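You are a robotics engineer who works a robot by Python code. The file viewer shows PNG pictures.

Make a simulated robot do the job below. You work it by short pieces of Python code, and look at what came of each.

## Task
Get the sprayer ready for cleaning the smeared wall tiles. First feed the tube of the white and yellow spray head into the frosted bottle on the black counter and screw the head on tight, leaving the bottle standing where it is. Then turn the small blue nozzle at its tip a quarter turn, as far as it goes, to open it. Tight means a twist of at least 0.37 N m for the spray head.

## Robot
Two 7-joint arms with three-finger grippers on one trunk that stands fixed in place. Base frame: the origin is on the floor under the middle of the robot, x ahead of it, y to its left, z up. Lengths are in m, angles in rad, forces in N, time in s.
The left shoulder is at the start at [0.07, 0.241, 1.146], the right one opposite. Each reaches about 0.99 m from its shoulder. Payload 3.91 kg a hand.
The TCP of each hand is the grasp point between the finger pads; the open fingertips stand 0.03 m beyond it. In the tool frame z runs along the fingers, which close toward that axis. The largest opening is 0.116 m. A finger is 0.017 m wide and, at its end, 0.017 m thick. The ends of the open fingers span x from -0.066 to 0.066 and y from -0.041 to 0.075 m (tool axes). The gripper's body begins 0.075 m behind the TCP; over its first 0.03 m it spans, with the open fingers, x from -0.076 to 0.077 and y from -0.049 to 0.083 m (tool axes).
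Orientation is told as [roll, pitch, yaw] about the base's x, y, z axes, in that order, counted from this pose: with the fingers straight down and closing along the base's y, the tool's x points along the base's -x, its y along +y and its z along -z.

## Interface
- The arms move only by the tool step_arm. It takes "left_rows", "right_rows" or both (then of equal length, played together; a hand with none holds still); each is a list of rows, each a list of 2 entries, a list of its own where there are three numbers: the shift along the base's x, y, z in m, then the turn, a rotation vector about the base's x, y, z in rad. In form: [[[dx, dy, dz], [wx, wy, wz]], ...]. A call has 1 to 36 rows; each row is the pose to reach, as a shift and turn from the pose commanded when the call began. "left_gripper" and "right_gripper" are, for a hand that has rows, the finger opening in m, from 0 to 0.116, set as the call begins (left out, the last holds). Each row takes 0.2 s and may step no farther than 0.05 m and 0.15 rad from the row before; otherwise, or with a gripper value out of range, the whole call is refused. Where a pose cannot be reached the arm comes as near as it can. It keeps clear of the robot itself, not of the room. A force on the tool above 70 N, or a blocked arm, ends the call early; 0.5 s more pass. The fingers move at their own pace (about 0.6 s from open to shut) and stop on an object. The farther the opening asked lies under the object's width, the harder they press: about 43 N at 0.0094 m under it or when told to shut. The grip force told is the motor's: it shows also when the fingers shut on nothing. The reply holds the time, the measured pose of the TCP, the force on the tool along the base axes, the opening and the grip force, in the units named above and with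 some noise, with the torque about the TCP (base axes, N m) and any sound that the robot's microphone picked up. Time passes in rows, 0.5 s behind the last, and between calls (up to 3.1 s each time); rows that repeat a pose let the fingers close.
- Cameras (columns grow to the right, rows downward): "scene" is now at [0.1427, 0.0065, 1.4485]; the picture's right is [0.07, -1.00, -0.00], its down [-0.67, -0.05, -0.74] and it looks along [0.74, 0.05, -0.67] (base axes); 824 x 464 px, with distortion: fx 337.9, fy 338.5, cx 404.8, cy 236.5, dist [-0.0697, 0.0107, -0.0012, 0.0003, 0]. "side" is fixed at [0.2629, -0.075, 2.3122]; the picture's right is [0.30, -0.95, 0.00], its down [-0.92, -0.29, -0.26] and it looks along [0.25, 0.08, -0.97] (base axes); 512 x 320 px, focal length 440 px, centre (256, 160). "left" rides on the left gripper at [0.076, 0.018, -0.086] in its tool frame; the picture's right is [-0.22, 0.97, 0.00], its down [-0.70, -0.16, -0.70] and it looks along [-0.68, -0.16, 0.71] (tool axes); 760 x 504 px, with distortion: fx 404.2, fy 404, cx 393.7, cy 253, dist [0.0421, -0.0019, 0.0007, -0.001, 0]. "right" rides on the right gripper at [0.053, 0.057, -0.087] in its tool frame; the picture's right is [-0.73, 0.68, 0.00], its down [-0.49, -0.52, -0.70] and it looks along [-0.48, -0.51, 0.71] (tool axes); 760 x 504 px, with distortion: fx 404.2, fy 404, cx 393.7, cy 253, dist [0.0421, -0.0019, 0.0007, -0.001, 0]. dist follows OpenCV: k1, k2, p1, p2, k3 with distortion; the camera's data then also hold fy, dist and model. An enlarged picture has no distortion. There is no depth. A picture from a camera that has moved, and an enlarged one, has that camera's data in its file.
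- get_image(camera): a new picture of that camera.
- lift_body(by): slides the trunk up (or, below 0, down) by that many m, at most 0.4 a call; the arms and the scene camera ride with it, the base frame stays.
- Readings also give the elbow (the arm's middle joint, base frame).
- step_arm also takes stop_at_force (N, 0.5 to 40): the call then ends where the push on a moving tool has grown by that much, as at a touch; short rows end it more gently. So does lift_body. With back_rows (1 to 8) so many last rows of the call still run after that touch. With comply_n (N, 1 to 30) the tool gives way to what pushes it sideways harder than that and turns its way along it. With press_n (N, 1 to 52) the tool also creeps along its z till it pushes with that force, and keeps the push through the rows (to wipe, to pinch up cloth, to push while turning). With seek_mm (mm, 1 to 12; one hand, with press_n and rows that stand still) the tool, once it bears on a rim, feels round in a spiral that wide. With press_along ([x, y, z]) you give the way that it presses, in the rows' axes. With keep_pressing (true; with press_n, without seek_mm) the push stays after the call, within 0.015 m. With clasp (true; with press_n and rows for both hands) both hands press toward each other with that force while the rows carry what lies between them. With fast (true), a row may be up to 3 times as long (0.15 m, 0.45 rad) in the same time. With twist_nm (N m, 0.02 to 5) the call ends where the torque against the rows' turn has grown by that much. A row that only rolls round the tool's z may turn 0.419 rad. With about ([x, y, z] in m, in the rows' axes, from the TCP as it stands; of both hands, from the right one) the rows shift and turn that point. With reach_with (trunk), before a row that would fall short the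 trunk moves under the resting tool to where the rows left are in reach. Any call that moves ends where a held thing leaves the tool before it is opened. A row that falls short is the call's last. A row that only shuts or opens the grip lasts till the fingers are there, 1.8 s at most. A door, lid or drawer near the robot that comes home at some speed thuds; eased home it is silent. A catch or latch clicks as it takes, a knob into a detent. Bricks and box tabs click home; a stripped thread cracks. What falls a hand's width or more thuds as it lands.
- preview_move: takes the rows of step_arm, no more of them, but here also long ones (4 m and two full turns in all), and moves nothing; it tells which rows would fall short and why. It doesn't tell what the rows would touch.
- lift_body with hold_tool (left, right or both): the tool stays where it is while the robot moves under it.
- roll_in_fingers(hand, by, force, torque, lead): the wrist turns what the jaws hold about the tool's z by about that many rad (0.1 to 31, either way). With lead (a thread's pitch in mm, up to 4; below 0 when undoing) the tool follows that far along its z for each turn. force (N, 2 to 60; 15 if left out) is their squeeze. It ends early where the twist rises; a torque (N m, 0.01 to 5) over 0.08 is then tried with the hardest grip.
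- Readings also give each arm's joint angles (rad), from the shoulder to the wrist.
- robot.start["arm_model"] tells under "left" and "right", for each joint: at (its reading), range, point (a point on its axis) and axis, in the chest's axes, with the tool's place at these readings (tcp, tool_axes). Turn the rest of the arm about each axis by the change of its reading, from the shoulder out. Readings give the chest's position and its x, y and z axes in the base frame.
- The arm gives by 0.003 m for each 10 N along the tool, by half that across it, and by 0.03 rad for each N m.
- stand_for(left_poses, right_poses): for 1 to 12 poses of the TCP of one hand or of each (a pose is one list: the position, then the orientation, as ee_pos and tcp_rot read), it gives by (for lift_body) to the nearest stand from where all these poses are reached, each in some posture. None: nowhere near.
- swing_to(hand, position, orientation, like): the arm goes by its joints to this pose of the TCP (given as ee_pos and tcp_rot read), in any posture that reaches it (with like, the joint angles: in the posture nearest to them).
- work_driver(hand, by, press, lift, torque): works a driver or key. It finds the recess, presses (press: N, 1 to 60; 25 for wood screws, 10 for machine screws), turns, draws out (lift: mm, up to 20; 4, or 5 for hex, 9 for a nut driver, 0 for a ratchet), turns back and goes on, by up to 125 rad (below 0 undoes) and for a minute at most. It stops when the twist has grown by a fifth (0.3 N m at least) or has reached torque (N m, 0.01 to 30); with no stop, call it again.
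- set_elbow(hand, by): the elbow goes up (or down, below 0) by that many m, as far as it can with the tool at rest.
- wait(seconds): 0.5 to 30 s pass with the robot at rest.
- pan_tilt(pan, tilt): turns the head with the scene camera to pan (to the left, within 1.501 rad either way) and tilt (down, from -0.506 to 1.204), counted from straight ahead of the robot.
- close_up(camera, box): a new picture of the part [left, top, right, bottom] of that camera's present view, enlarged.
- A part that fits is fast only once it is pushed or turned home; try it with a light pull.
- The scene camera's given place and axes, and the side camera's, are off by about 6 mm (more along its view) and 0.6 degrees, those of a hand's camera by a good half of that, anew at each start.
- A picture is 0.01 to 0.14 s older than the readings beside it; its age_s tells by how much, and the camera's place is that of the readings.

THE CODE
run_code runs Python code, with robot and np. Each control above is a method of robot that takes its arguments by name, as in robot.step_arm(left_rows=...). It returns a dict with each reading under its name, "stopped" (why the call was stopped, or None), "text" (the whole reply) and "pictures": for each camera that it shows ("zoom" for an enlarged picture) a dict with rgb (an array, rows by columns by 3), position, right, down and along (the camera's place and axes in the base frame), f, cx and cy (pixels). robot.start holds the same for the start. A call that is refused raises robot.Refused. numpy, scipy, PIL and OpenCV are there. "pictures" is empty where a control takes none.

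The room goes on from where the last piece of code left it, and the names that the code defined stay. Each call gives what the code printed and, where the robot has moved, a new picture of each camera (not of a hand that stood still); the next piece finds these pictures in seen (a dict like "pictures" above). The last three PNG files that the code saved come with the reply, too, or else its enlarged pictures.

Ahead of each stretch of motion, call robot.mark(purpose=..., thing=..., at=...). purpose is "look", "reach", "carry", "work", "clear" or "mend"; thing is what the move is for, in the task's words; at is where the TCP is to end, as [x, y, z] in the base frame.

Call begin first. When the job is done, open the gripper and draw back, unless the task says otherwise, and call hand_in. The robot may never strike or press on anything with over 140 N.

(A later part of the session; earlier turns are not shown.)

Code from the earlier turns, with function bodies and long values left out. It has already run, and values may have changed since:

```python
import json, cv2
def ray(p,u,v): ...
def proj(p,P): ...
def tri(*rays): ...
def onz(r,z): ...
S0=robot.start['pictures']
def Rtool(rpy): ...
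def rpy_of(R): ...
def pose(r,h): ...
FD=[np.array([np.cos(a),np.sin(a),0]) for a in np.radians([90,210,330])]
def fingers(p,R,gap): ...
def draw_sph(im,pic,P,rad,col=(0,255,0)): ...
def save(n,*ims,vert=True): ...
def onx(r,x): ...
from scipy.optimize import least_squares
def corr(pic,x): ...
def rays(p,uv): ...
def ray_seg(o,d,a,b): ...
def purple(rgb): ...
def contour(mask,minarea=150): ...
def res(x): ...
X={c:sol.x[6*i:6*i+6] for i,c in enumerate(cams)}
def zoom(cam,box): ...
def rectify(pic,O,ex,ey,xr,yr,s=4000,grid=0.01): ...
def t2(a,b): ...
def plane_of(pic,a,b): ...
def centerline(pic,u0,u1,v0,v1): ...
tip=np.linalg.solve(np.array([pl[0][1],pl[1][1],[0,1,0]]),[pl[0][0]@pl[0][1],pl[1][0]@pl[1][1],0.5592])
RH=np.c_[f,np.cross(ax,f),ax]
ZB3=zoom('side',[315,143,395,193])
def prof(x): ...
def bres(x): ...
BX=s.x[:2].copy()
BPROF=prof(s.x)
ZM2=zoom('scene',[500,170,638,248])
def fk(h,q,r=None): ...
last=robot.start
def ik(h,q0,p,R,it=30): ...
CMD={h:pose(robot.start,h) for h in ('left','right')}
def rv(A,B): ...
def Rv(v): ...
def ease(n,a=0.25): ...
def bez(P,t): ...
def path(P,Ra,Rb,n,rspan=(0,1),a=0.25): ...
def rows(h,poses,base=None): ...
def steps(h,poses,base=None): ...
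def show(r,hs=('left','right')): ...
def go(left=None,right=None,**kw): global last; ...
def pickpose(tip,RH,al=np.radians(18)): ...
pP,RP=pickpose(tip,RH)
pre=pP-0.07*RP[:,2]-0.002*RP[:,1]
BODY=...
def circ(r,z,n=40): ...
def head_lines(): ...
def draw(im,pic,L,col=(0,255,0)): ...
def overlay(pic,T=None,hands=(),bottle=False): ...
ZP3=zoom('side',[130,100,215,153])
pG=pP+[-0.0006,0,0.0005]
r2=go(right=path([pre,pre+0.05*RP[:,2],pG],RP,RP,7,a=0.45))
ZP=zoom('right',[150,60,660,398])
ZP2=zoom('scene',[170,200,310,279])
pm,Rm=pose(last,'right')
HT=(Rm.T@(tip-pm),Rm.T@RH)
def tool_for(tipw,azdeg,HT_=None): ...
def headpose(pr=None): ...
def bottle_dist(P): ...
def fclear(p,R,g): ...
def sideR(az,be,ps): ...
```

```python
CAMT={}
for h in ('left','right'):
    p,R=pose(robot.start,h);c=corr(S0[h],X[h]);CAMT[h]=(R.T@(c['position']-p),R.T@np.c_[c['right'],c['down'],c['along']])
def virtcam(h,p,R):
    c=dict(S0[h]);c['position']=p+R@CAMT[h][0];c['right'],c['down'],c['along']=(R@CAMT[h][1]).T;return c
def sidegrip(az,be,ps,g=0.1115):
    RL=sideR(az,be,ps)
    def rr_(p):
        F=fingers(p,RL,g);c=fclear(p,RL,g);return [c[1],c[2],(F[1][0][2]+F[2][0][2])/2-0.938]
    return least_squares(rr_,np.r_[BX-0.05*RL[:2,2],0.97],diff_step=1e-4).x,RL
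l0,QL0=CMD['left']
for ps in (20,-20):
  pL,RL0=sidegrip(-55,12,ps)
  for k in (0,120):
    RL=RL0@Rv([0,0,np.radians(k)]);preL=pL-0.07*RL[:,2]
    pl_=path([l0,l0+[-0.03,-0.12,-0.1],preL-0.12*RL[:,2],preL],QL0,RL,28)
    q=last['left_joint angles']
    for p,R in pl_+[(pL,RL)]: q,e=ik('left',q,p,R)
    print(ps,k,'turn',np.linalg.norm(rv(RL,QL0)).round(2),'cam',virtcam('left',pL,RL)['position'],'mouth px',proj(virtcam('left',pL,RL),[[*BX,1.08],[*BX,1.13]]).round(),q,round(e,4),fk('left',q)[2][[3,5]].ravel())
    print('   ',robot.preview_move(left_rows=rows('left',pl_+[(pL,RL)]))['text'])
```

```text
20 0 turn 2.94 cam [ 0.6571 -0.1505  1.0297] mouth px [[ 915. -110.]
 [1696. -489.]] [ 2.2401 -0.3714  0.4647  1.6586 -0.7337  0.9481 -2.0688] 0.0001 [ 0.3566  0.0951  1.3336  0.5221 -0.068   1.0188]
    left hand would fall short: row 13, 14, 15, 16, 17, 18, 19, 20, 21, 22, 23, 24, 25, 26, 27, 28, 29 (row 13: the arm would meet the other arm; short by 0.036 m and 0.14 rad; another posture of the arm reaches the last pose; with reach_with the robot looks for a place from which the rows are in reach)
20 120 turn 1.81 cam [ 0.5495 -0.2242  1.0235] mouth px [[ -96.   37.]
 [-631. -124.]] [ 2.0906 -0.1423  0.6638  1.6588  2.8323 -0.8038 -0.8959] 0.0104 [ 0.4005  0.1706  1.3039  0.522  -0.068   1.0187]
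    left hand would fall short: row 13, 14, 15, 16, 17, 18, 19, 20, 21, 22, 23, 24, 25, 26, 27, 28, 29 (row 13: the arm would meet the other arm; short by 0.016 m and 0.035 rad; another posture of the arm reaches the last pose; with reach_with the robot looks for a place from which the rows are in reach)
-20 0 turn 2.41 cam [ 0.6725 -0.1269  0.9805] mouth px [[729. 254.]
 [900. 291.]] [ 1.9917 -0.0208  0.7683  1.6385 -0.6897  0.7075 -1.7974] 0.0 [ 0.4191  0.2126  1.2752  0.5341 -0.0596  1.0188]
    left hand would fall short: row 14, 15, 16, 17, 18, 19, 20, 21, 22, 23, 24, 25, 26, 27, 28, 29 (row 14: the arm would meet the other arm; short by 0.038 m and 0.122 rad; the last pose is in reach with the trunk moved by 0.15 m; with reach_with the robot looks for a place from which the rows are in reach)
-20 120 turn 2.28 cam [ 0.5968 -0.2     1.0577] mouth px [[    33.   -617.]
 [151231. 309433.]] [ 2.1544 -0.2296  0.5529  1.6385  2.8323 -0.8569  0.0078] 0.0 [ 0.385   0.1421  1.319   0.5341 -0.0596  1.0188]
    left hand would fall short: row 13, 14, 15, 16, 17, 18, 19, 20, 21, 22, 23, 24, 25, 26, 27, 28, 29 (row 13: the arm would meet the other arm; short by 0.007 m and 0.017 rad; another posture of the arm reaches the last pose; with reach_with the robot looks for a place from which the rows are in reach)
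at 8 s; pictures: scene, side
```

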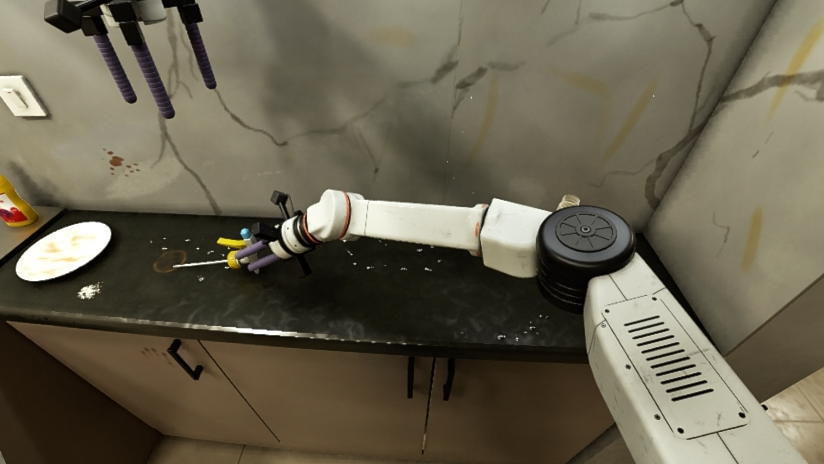

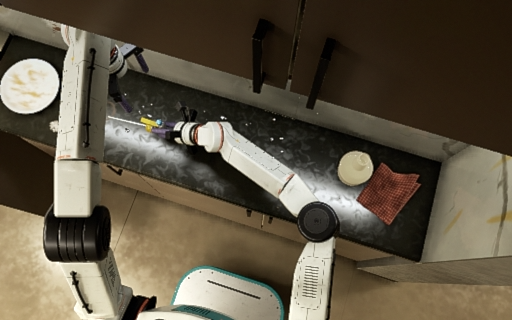

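```python
pL,RL=sidegrip(-55,12,-20);preL=pL-0.065*RL[:,2]
pI,RI=tool_for([*BX,1.102],155)
pc=path([pG,pG+[0,-0.02,0.20],pI+[-0.03,0.30,0.02],pI],RP,RI,24,rspan=(0.08,0.9))
pc=pc+[pc[-1]]*10
pl_=[(l0,QL0)]*10+path([l0,l0+[-0.03,-0.08,-0.14],preL-0.12*RL[:,2],preL],QL0,RL,24,rspan=(0,0.95))
print(steps('left',pl_),steps('right',pc))
print(robot.preview_move(left_rows=rows('left',pl_+[(pL,RL)]),right_rows=rows('right',pc+[pc[-1]]))['text'])
ql=last['left_joint angles'];qr=last['right_joint angles']
for i,(a,b) in enumerate(zip(pl_,pc)):
    ql,e=ik('left',ql,*a);qr,e2=ik('right',qr,*b);t,Q=headpose(b)
    tube=np.linspace(t,t+0.23*Q[:,2],12);lh=np.linspace(a[0]+0.03*a[1][:,2],a[0]-0.25*a[1][:,2],12)
    if i%2==0: print(i,'tip',t,'dist',np.linalg.norm(tube[:,None]-lh,axis=2).min().round(3),'Rwrist',fk('right',qr)[2][5],'Lwrist',fk('left',ql)[2][5],ql[4:])
```

```text
(np.float64(0.0407506093203431), np.float64(0.12896281767618387)) (np.float64(0.044889176016858344), np.float64(0.10645586281971667))
every row is in reach
0 tip [0.6146 0.5584 0.906 ] dist 0.324 Rwrist [0.611  0.1518 1.0716] Lwrist [0.6102 0.3795 1.5269] [ 0.7549 -1.9813  0.3353]
2 tip [0.6148 0.5527 0.9361] dist 0.295 Rwrist [0.6113 0.1461 1.1017] Lwrist [0.6102 0.3795 1.5269] [ 0.7549 -1.9813  0.3353]
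4 tip [0.6045 0.5271 0.9672] dist 0.249 Rwrist [0.6191 0.1385 1.171 ] Lwrist [0.6102 0.3795 1.5269] [ 0.7549 -1.9813  0.3353]
6 tip [0.5927 0.4758 0.9928] dist 0.208 Rwrist [0.6279 0.1251 1.2545] Lwrist [0.6102 0.3795 1.5269] [ 0.7549 -1.9813  0.3353]
8 tip [0.5869 0.4053 1.0162] dist 0.191 Rwrist [0.6325 0.1027 1.3311] Lwrist [0.6102 0.3795 1.5269] [ 0.7549 -1.9813  0.3353]
10 tip [0.5877 0.3184 1.0375] dist 0.203 Rwrist [0.6327 0.0721 1.3981] Lwrist [0.6071 0.3776 1.5241] [ 0.7407 -1.9478  0.3055]
12 tip [0.5951 0.2181 1.0566] dist 0.226 Rwrist [0.6287 0.0336 1.4535] Lwrist [0.5833 0.3612 1.5019] [ 0.6535 -1.7095  0.1029]
14 tip [0.6088 0.1076 1.0735] dist 0.256 Rwrist [ 0.6208 -0.0125  1.4956] Lwrist [0.5488 0.3274 1.4503] [ 0.6193 -1.3538 -0.2246]
16 tip [ 0.6286 -0.0099  1.0877] dist 0.295 Rwrist [ 0.6096 -0.0658  1.5228] Lwrist [0.5122 0.2869 1.381 ] [ 1.0103 -1.1206 -0.7716]
18 tip [ 0.6537 -0.1305  1.0986] dist 0.342 Rwrist [ 0.5958 -0.1256  1.5338] Lwrist [0.4848 0.2413 1.278 ] [ 1.172  -0.8136 -1.1836]
20 tip [ 0.6698 -0.2222  1.1035] dist 0.361 Rwrist [ 0.5929 -0.1922  1.5347] Lwrist [0.447  0.1847 1.2098] [ 1.3509 -0.3908 -1.7308]
22 tip [ 0.6743 -0.2675  1.1024] dist 0.334 Rwrist [ 0.5974 -0.2376  1.5336] Lwrist [0.4202 0.1376 1.2239] [ 0.7798  0.4195 -2.0391]
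24 tip [ 0.6749 -0.2735  1.102 ] dist 0.271 Rwrist [ 0.5979 -0.2435  1.5332] Lwrist [0.4173 0.0943 1.166 ] [ 0.2816  0.6809 -1.9938]
26 tip [ 0.6749 -0.2735  1.102 ] dist 0.214 Rwrist [ 0.5979 -0.2435  1.5332] Lwrist [0.4282 0.0571 1.1135] [-0.0828  0.8062 -2.0118]
28 tip [ 0.6749 -0.2735  1.102 ] dist 0.172 Rwrist [ 0.5979 -0.2435  1.5332] Lwrist [0.4529 0.0277 1.0691] [-0.3835  0.8187 -2.0465]
30 tip [ 0.6749 -0.2735  1.102 ] dist 0.15 Rwrist [ 0.5979 -0.2435  1.5332] Lwrist [0.4852 0.0101 1.039 ] [-0.6369  0.7427 -2.0462]
32 tip [ 0.6749 -0.2735  1.102 ] dist 0.142 Rwrist [ 0.5979 -0.2435  1.5332] Lwrist [ 0.4963 -0.0055  1.0328] [-0.6485  0.7221 -2.0356]
at 8 s; pictures: scene, side
```

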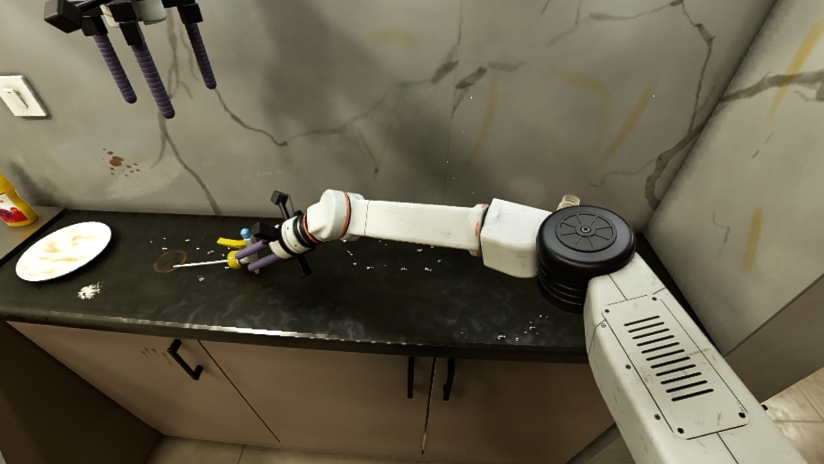

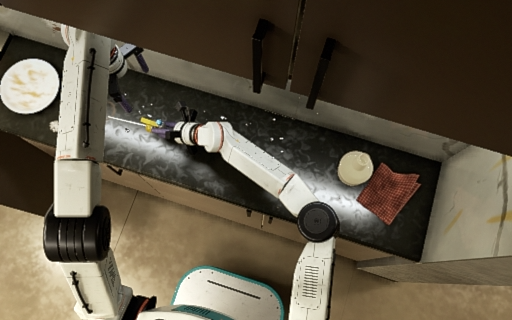

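```python
robot.mark(purpose="carry",thing="white and yellow spray head",at=pI.tolist())
r4=go(left=pl_,right=pc,left_gripper=0.116)
print(pI,rpy_of(RI),preL,rpy_of(RL),r4['chest position'])
```

```text
t 18.1 stopped: None {"left joints allow a turn about the tool's z of": [3.142, -4.189], "right joints allow a turn about the tool's z of": [5.934, 0.0]}
left ee_pos=[0.6221, -0.1888, 0.9863] tcp_rot=[1.345, -0.342, -2.461] force=[0.1, -0.1, 0.7] torque=[-0.03, -0.01, -0.02] finger_gap=0.1163 gripper_force=0.0 joint angles=[1.237, 0.45, 1.655, 1.876, -2.793, -0.581, 0.028] elbow=[0.4015, 0.373, 1.0358]
right ee_pos=[0.6616, -0.2737, 1.3187] tcp_rot=[0.002, -0.314, -0.442] force=[0.7, 0.2, -0.2] torque=[0.01, 0.01, -0.01] finger_gap=0.0258 gripper_force=42.9 joint angles=[2.674, 0.476, 0.742, 1.258, 1.623, 1.895, -2.875] elbow=[0.2439, -0.3882, 1.4367]
[ 0.661  -0.2732  1.3192] [-0.0008 -0.3145 -0.4381] [ 0.6239 -0.1878  0.9855] [ 1.3483 -0.3411 -2.4552] [0.0046, 0.0, 1.1454]
at 18 s; pictures: scene, right, left, side
```

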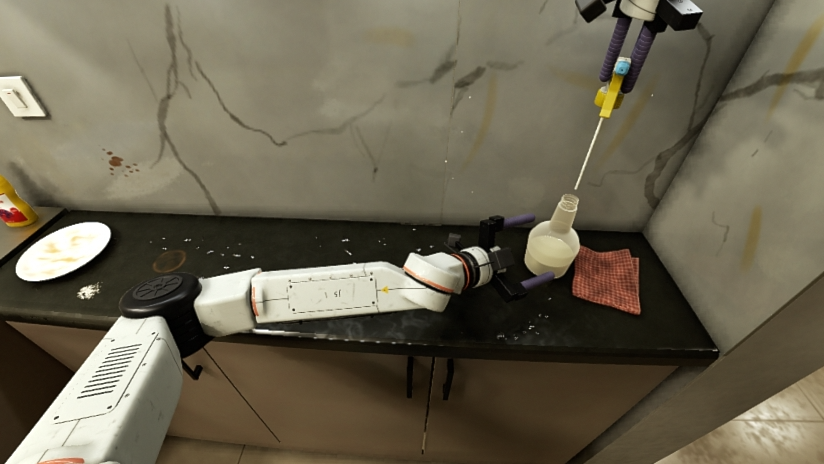

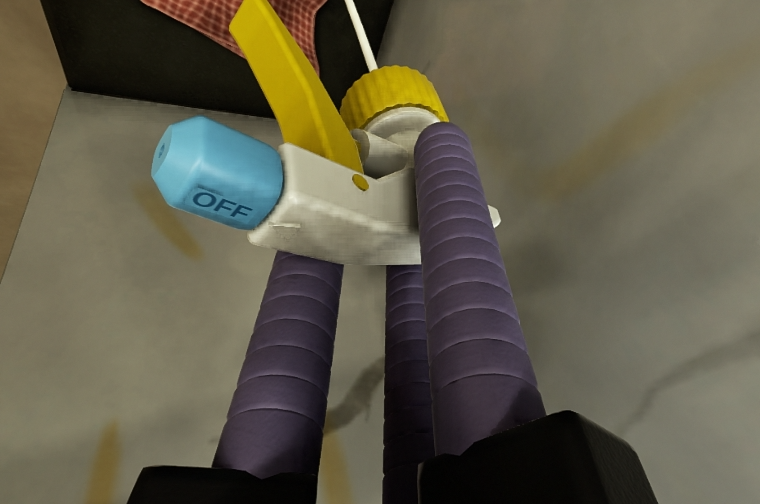

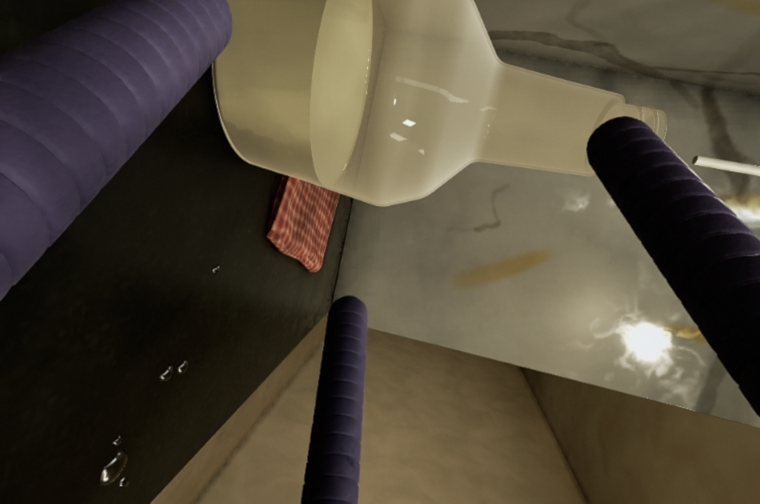

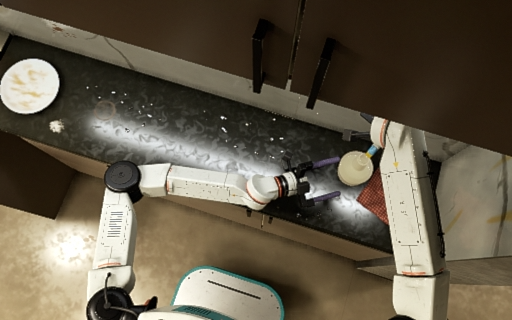

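```python
ZL1=zoom('left',[190,0,760,378]);ZS1=zoom('scene',[440,160,690,300]);ZS3=zoom('scene',[460,50,760,218])
save('a.png',overlay(ZL1,headpose(),['left'],True),overlay(ZS1,headpose(),['left'],True),overlay(ZS3,headpose(),['right'],False))
ZL2=zoom('left',[560,70,760,203]);ZS4=zoom('scene',[505,160,643,238])
save('b.png',ZL2['rgb'],ZS4['rgb'])
```

```text
at 18 s; pictures: a.png, b.png
```

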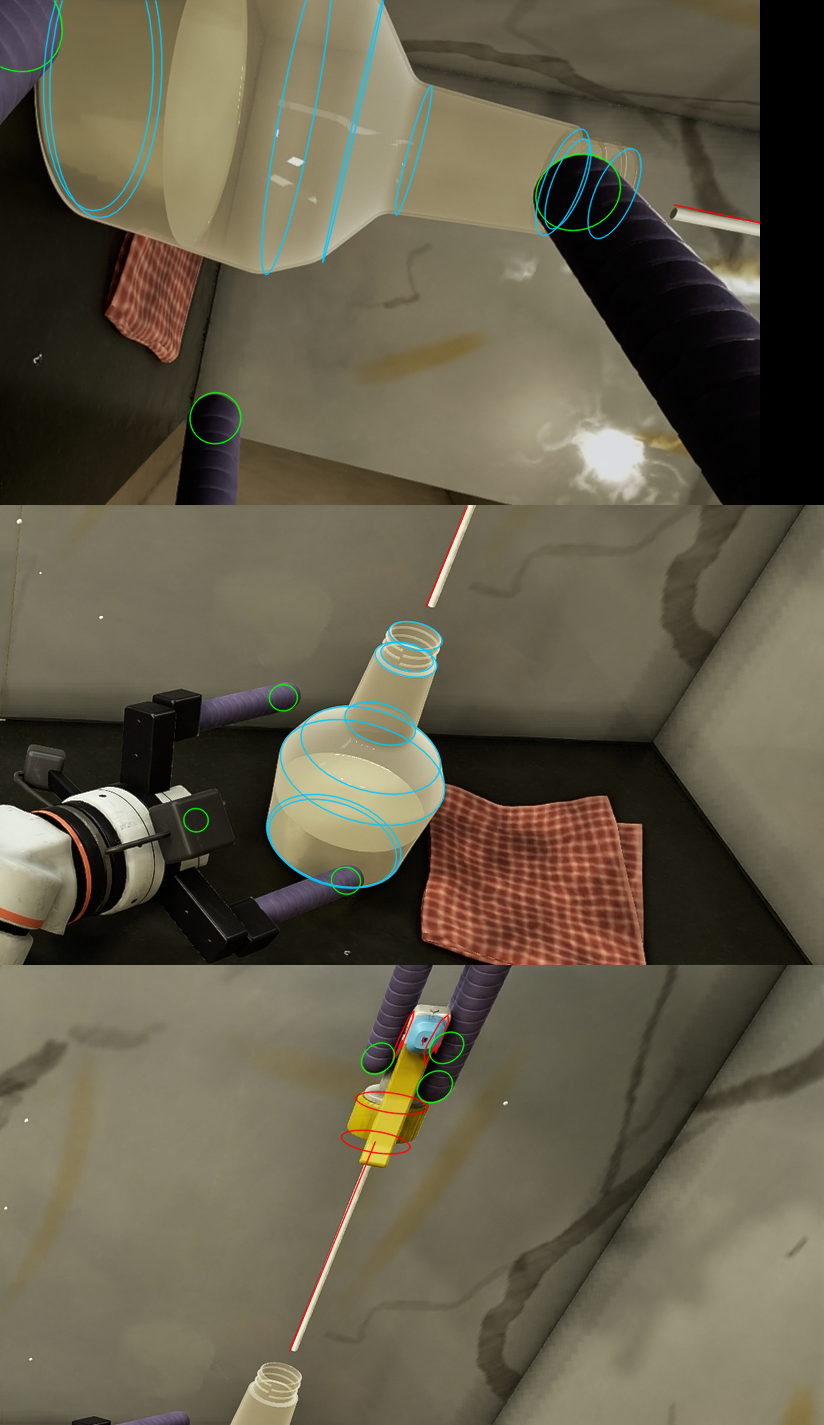

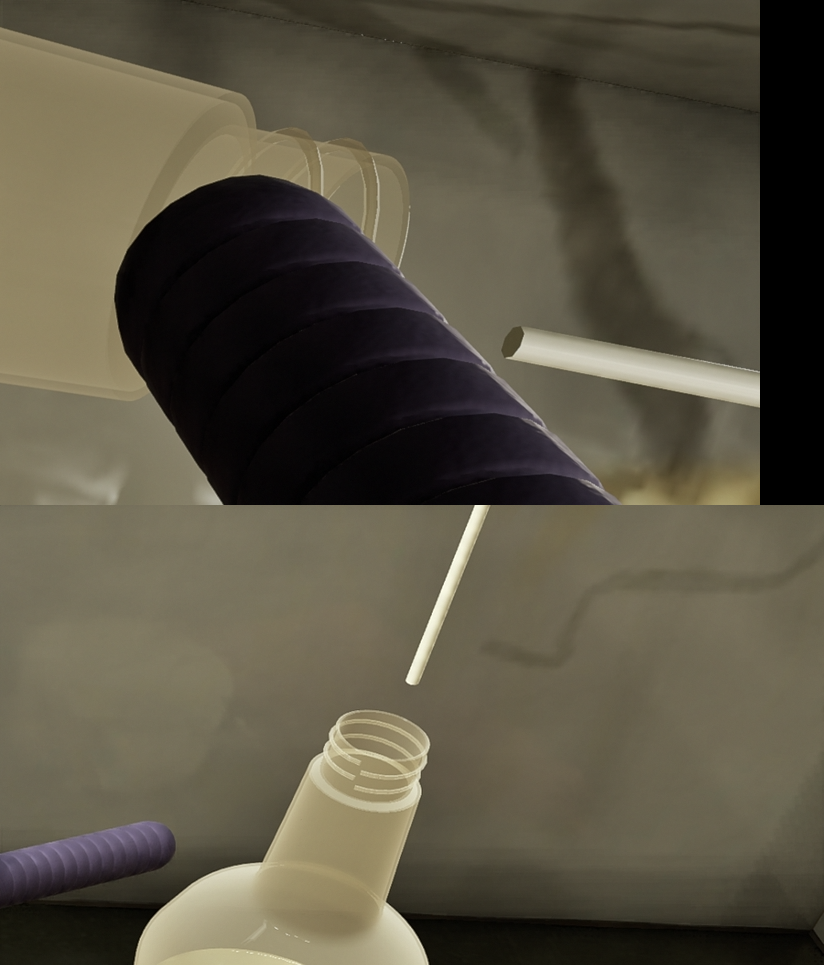

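```python
def now(h):
    c=corr(robot.get_image(camera=h)['pictures'][h],X[h])
    R=np.c_[c['right'],c['down'],c['along']]@CAMT[h][1].T
    return c['position']-R@CAMT[h][0],R
for h in ('left','right'):
    for _ in range(2):
        p,R=now(h);print(h,p,p-CMD[h][0],rv(R,CMD[h][1]))
g=robot.get_image(camera='left');print(g['text'])
print('tip',tri(ray(ZL2,513,343),ray(ZS4,412,683-505)),headpose()[0])
print(robot.preview_move(left_rows=rows('left',[(pL,RL)])))
```

```text
left [ 0.6213 -0.188   0.9865] [-0.0026 -0.0002  0.001 ] [ 0.0035  0.0004 -0.0081]
left [ 0.6213 -0.188   0.9865] [-0.0026 -0.0002  0.001 ] [ 0.0035  0.0004 -0.0081]
right [ 0.6594 -0.2731  1.3184] [-0.0016  0.0001 -0.0008] [ 0.0011  0.0032 -0.0021]
right [ 0.6594 -0.2731  1.3184] [-0.0016  0.0001 -0.0008] [ 0.0011  0.0032 -0.0021]
taken
tip (array([ 0.6731, -0.2752,  1.1034]), [2.399406519864651e-05, 2.3994065198647006e-05]) [ 0.6757 -0.2734  1.1015]
{'stopped': None, 'text': 'every row is in reach', 'every row is in reach': '', 'pictures': {}}
at 18 s; pictures: scene, side
```

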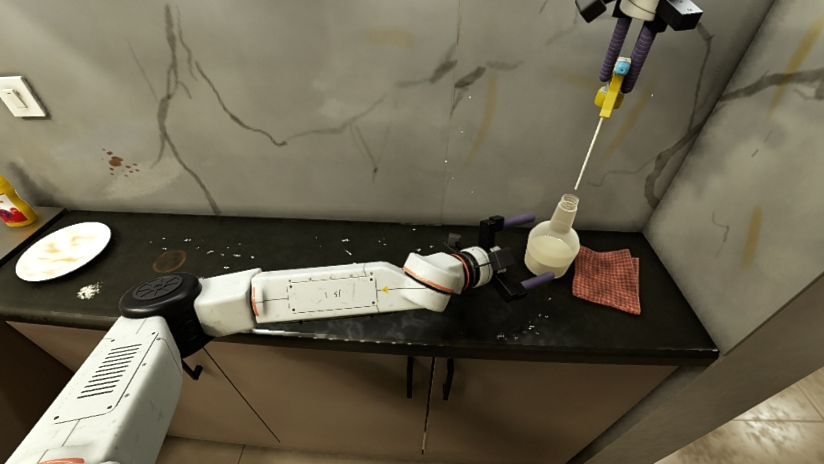

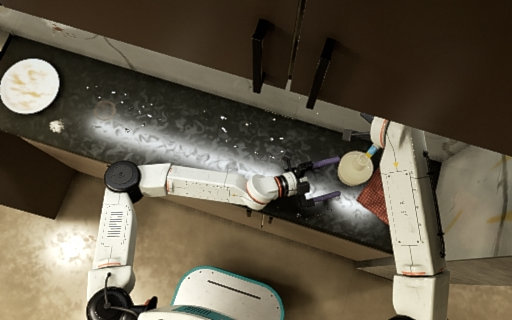

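```python
pL1=pL+[0.001,0.0003,-0.0012]
robot.mark(purpose="reach",thing="frosted bottle",at=pL1.tolist())
r5=go(left=path([preL,pL1],RL,RL,8,a=0.45))
print(pL,now('left')[0],fclear(*now('left'),0.116),fclear(*pose(r5,'left'),0.116))
ZS1=zoom('scene',[465,180,625,290]);ZT=zoom('side',[300,135,396,195])
save('a.png',overlay(ZS1,None,['left'],True),overlay(ZT,None,[],True))
```

```text
t 20.0 stopped: None {"left joints allow a turn about the tool's z of": [3.142, -2.618]}
left ee_pos=[0.6598, -0.2391, 0.9716] tcp_rot=[1.346, -0.339, -2.459] force=[0.1, 0.3, -0.1] torque=[-0.03, 0.04, 0.0] finger_gap=0.1163 gripper_force=0.1 joint angles=[1.147, 0.283, 1.751, 1.658, -2.712, -0.532, -0.192] elbow=[0.4035, 0.3146, 1.0006]
[ 0.6604 -0.2399  0.972 ] [ 0.66   -0.2383  0.9732] [0.0021 0.0021 0.0027] [0.0013 0.0027 0.0021]
at 20 s; pictures: scene, left, side, a.png
```

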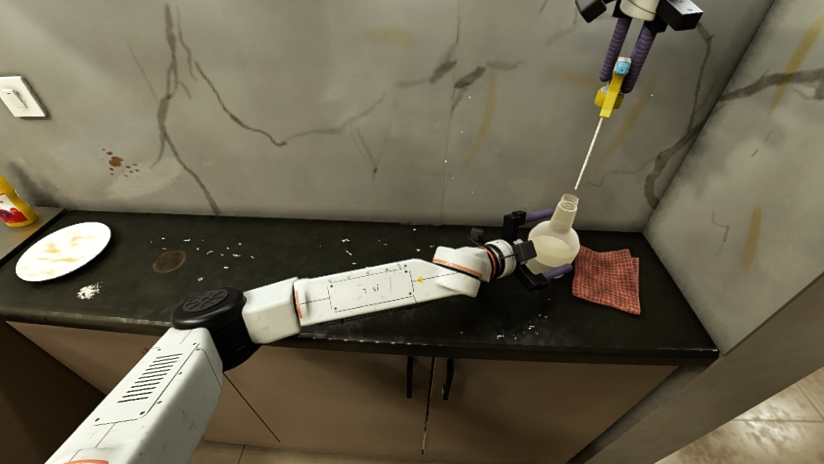

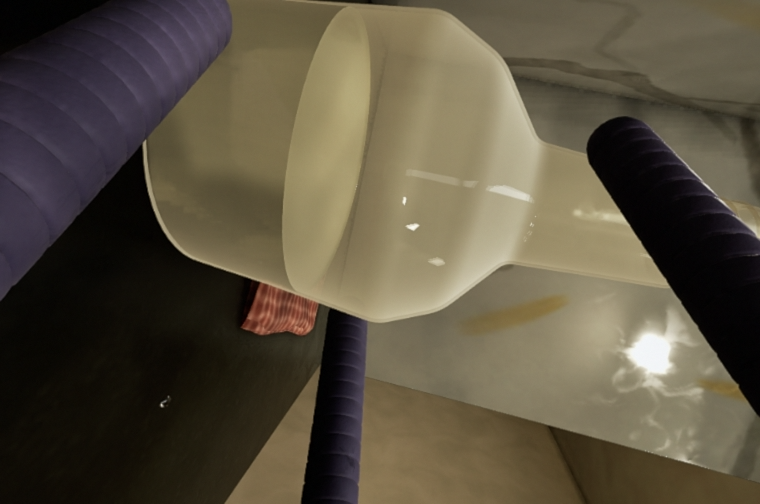

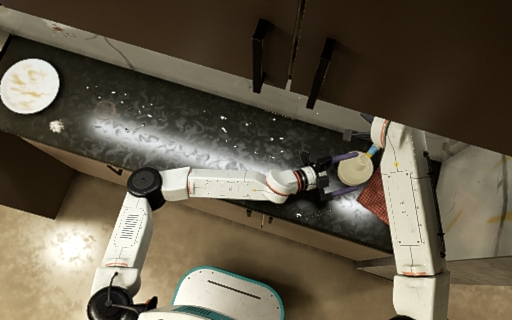

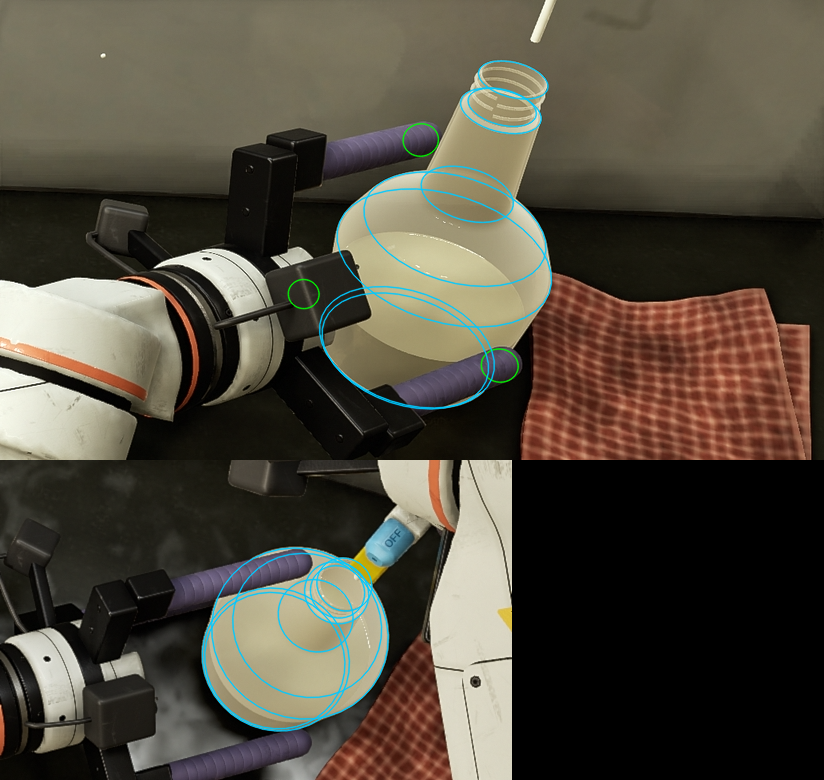

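```python
P2,e=tri(ray(ZS1,322,288),ray(ZT,122,708-460));pl,Rl=pose(last,'left');print('2nd housing',P2,e,Rl.T@(P2-pl),np.linalg.norm(P2[:2]-BX))
r6=go(left=[(pL1,RL)],left_gripper=0.106)
ZS1=zoom('scene',[465,180,625,290]);ZT=zoom('side',[300,135,396,195]);ZL1=zoom('left',[130,0,760,418])
save('a.png',overlay(ZS1,None,[],True),overlay(ZT,None,[],True),overlay(ZL1,None,[],True))
```

```text
2nd housing [ 0.5851 -0.1819  1.0307] [0.0002505414999182225, 0.00025054149991819697] [-0.0403  0.0269 -0.1   ] 0.12823278119891315
t 20.6 stopped: None {'left_mean force': [0.2, -0.21, -0.1], 'right_mean force': [-0.1, 0.13, -0.56], "left joints allow a turn about the tool's z of": [3.142, -2.618]}
left ee_pos=[0.66, -0.2391, 0.9721] tcp_rot=[1.35, -0.344, -2.463] force=[0.2, -0.3, 0.5] torque=[0.01, 0.0, 0.01] finger_gap=0.1059 gripper_force=0.1 joint angles=[1.14, 0.283, 1.758, 1.658, -2.721, -0.527, -0.19] elbow=[0.4033, 0.3142, 0.9994]
at 21 s; pictures: scene, left, side, a.png
```

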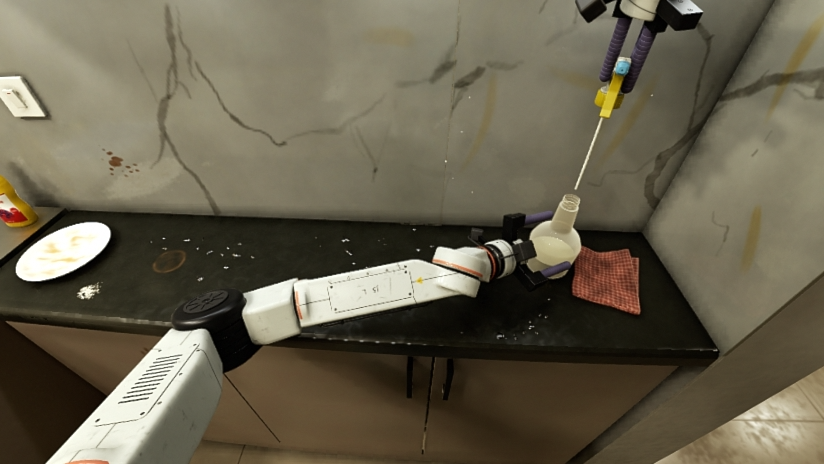

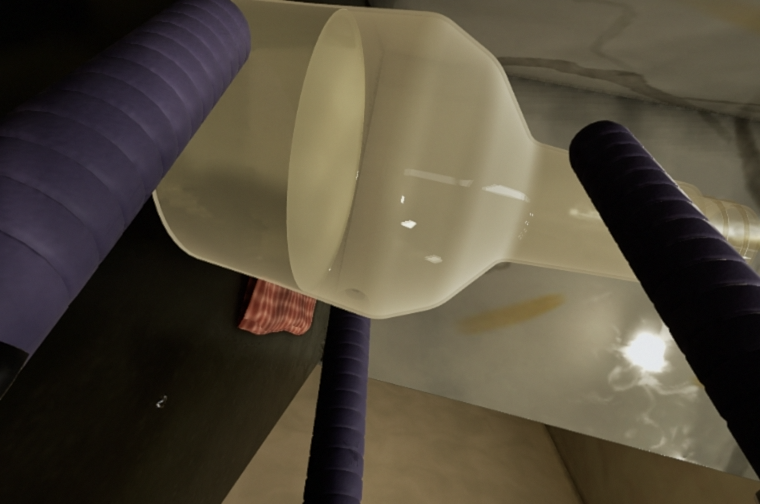

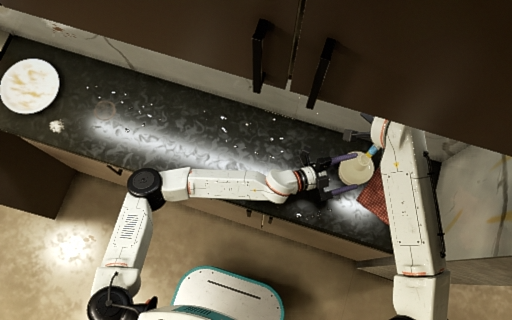

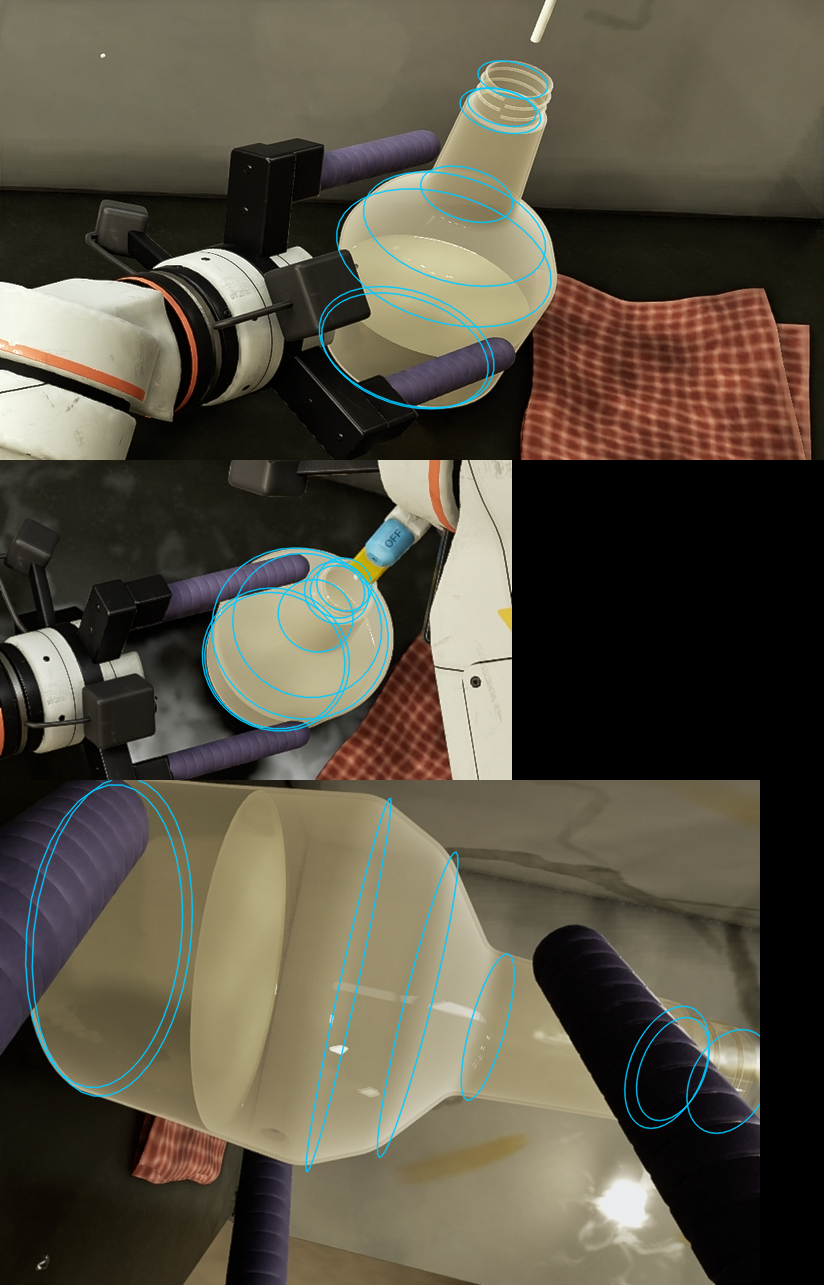

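```python
def neck_center(pic,c0,z=1.0812,r=0.0138):
    # match the bright rim of the mouth
    g=cv2.GaussianBlur(pic['rgb'].astype(np.float32).mean(2),(0,0),0.8);g=g-cv2.GaussianBlur(g,(0,0),3)
    from scipy.ndimage import map_coordinates
    best=[]
    for dx in np.arange(-0.006,0.0061,0.0003):
        for dy in np.arange(-0.006,0.0061,0.0003):
            uv=proj(pic,circ(r,z,60)+[c0[0]+dx,c0[1]+dy,0]);best.append((np.clip(map_coordinates(g,uv.T[::-1],order=1),-10,10).mean(),c0[0]+dx,c0[1]+dy))
    return np.array(max(best))
ZN=zoom('scene',[500,170,638,248]);ZT=zoom('side',[315,143,395,193])
print('before',neck_center(ZM2,BX),neck_center(ZB3,BX));print('now',neck_center(ZN,BX),neck_center(ZT,BX))
def shift_between(pa,pb,c,z,half=0.02):
    A=rectify(pa,[c[0],c[1],z],[1,0,0],[0,1,0],(-half,half),(-half,half),10000,grid=1).astype(np.float32)
    return A
za=zoom('left',[150,0,340,126]);zb=zoom('left',[280,240,440,346]);zc=zoom('left',[500,90,720,236]);zd=zoom('scene',[490,225,628,303])
save('a.png',za['rgb'],zb['rgb'],zc['rgb']);save('b.png',ZN['rgb'],zd['rgb'],cv2.resize(ZT['rgb'],None,fx=1.6,fy=1.6))
```

```text
before [ 9.8923  0.6758 -0.2738] [ 6.8851  0.6755 -0.2738]
now [ 9.8547  0.6761 -0.2768] [ 5.545   0.6758 -0.2765]
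at 21 s; pictures: a.png, b.png
```

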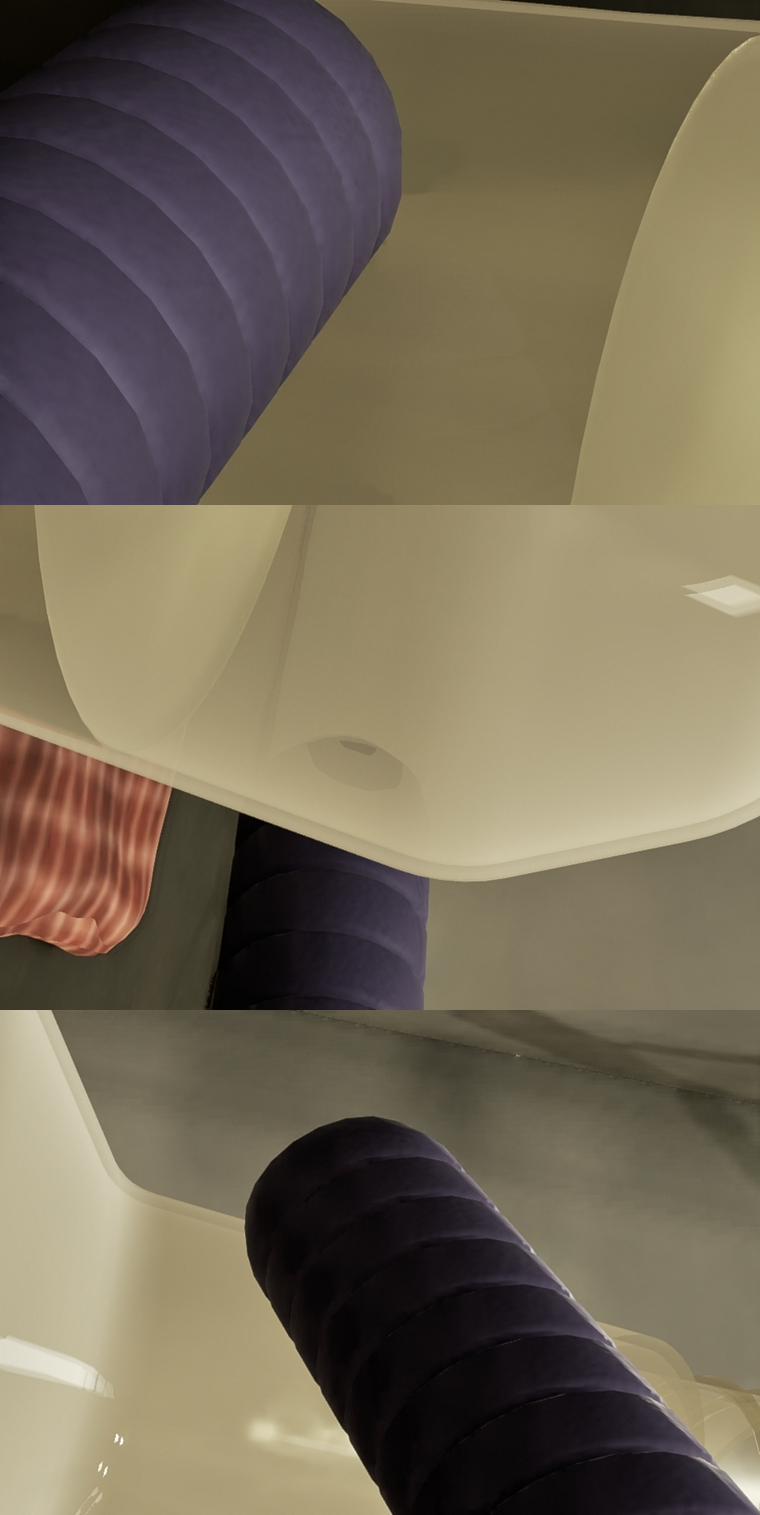

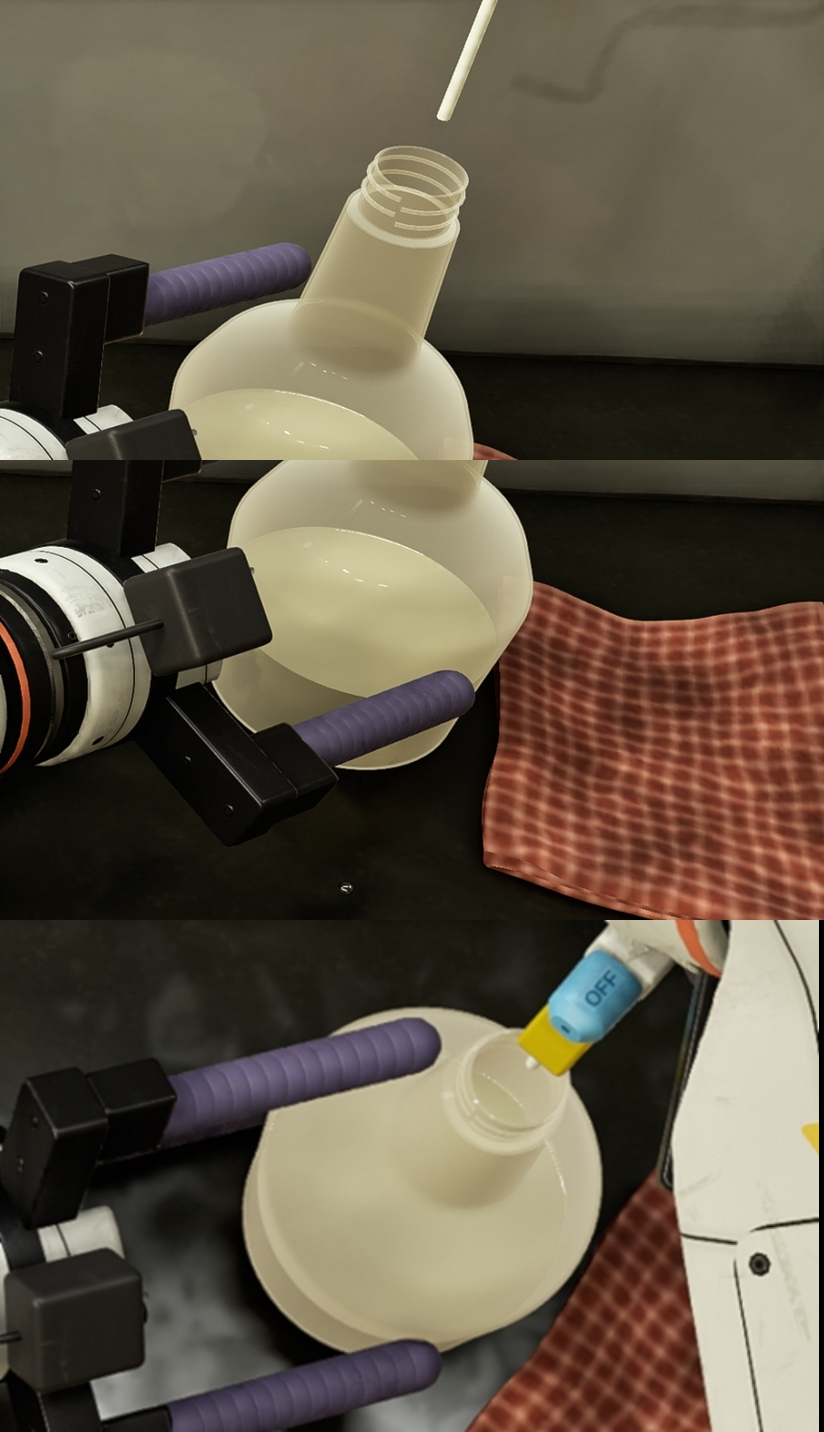

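```python
BX0=BX.copy();BX=BX0+[0.0005,-0.0030]
BPROF=(BPROF[0]-np.array([0.002,0.002,0.002,0.002,0.003,0.001,0.001,0.0004]),BPROF[1])
def fingers2(p,R,gap):
    r=gap/2+0.0085
    return [(p+R@(d*r+[0,0,0.020]),p+R@(d*r+[0,0,-0.06])) for d in FD]
def fclear2(p,R,g): return np.array([bottle_dist(np.linspace(a,b,60))-0.008 for a,b in fingers2(p,R,g)])
def frho(p,R,g): return np.array([np.linalg.norm(np.linspace(a,b,60)[:,:2]-BX,axis=1).min()-0.0085 for a,b in fingers(p,R,g)])
for pr in (pose(last,'left'),now('left')):
    print(pr[0],fclear2(*pr,0.1059),frho(*pr,0.1059),[f[0][2].round(3) for f in fingers(*pr,0.1059)])
print(tri(ray(ZN,290,264),ray(ZT,415/1.6,(1044-920)/1.6)),fingers(*pose(last,'left'),0.1059)[0][0])
print(tri(ray(zd,451,694-460),ray(ZT,416/1.6,(1365-920)/1.6)),fingers(*pose(last,'left'),0.1059)[1][0])
```

```text
[ 0.66   -0.2391  0.9721] [ 0.0025 -0.0017  0.0016] [0.0219 0.0475 0.0471] [np.float64(1.024), np.float64(0.957), np.float64(0.921)]
[ 0.659  -0.2393  0.972 ] [ 0.0018 -0.0009  0.0011] [0.0212 0.0483 0.0466] [np.float64(1.024), np.float64(0.957), np.float64(0.922)]
(array([ 0.6943, -0.2546,  1.0274]), [0.0003865380916131603, 0.0003865380916131895]) [ 0.6961 -0.2542  1.0241]
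(array([ 0.6187, -0.2894,  0.9602]), [0.00027653856203154674, 0.00027653856203155135]) [ 0.6208 -0.289   0.9574]
at 21 s; pictures: none, as the robot has not moved
```

```python
def rr_(x):
    R=sideR(-55,12,x[3]);F=fingers(x[:3],R,0.1148)
    return np.r_[frho(x[:3],R,0.1148)-[0.0197,0.0475,0.0475],(F[1][0][2]+F[2][0][2])/2-0.941]
x=least_squares(rr_,np.r_[pL,-17],diff_step=1e-4,x_scale=[1e-3]*3+[1]).x
pL2,RL2=x[:3],sideR(-55,12,x[3]);F=fingers(pL2,RL2,0.1148)
print(x,pL2-pose(last,'left')[0],np.linalg.norm((F[1][0]+F[2][0])[:2]/2-BX),[f[0][2].round(3) for f in F])
pL2c=pL2+[0.0012,-0.0002,-0.001]
robot.mark(purpose="mend",thing="frosted bottle",at=pL2c.tolist())
r7=go(left=[(pL1,RL)]+path([pL1,pL2c],RL,RL2,4,a=0.45),left_gripper=0.116)
print(frho(*pose(r7,'left'),0.116),frho(*now('left'),0.116))
ZN=zoom('scene',[500,170,638,248]);ZT=zoom('side',[315,143,395,193]);print('now',neck_center(ZN,BX),neck_center(ZT,BX))
zb=zoom('left',[260,240,440,360]);save('a.png',ZN['rgb'],zb['rgb'],ZT['rgb'])
```

```text
[  0.6674  -0.2496   0.9763 -17.0385] [ 0.0074 -0.0105  0.0042] 0.012101695234466216 [np.float64(1.033), np.float64(0.957), np.float64(0.925)]
t 22.3 stopped: None {"left joints allow a turn about the tool's z of": [2.967, -2.443]}
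left ee_pos=[0.6676, -0.25, 0.9756] tcp_rot=[1.354, -0.294, -2.472] force=[-0.4, 0.6, -0.5] torque=[-0.01, 0.06, -0.01] finger_gap=0.1158 gripper_force=0.1 joint angles=[1.176, 0.251, 1.733, 1.613, -2.717, -0.515, -0.22] elbow=[0.4112, 0.303, 1.0117]
[0.0199 0.0483 0.0475] [0.0203 0.0477 0.0479]
now [ 9.8543  0.6769 -0.2792] [ 5.2101  0.6766 -0.2783]
at 22 s; pictures: scene, left, side, a.png
```

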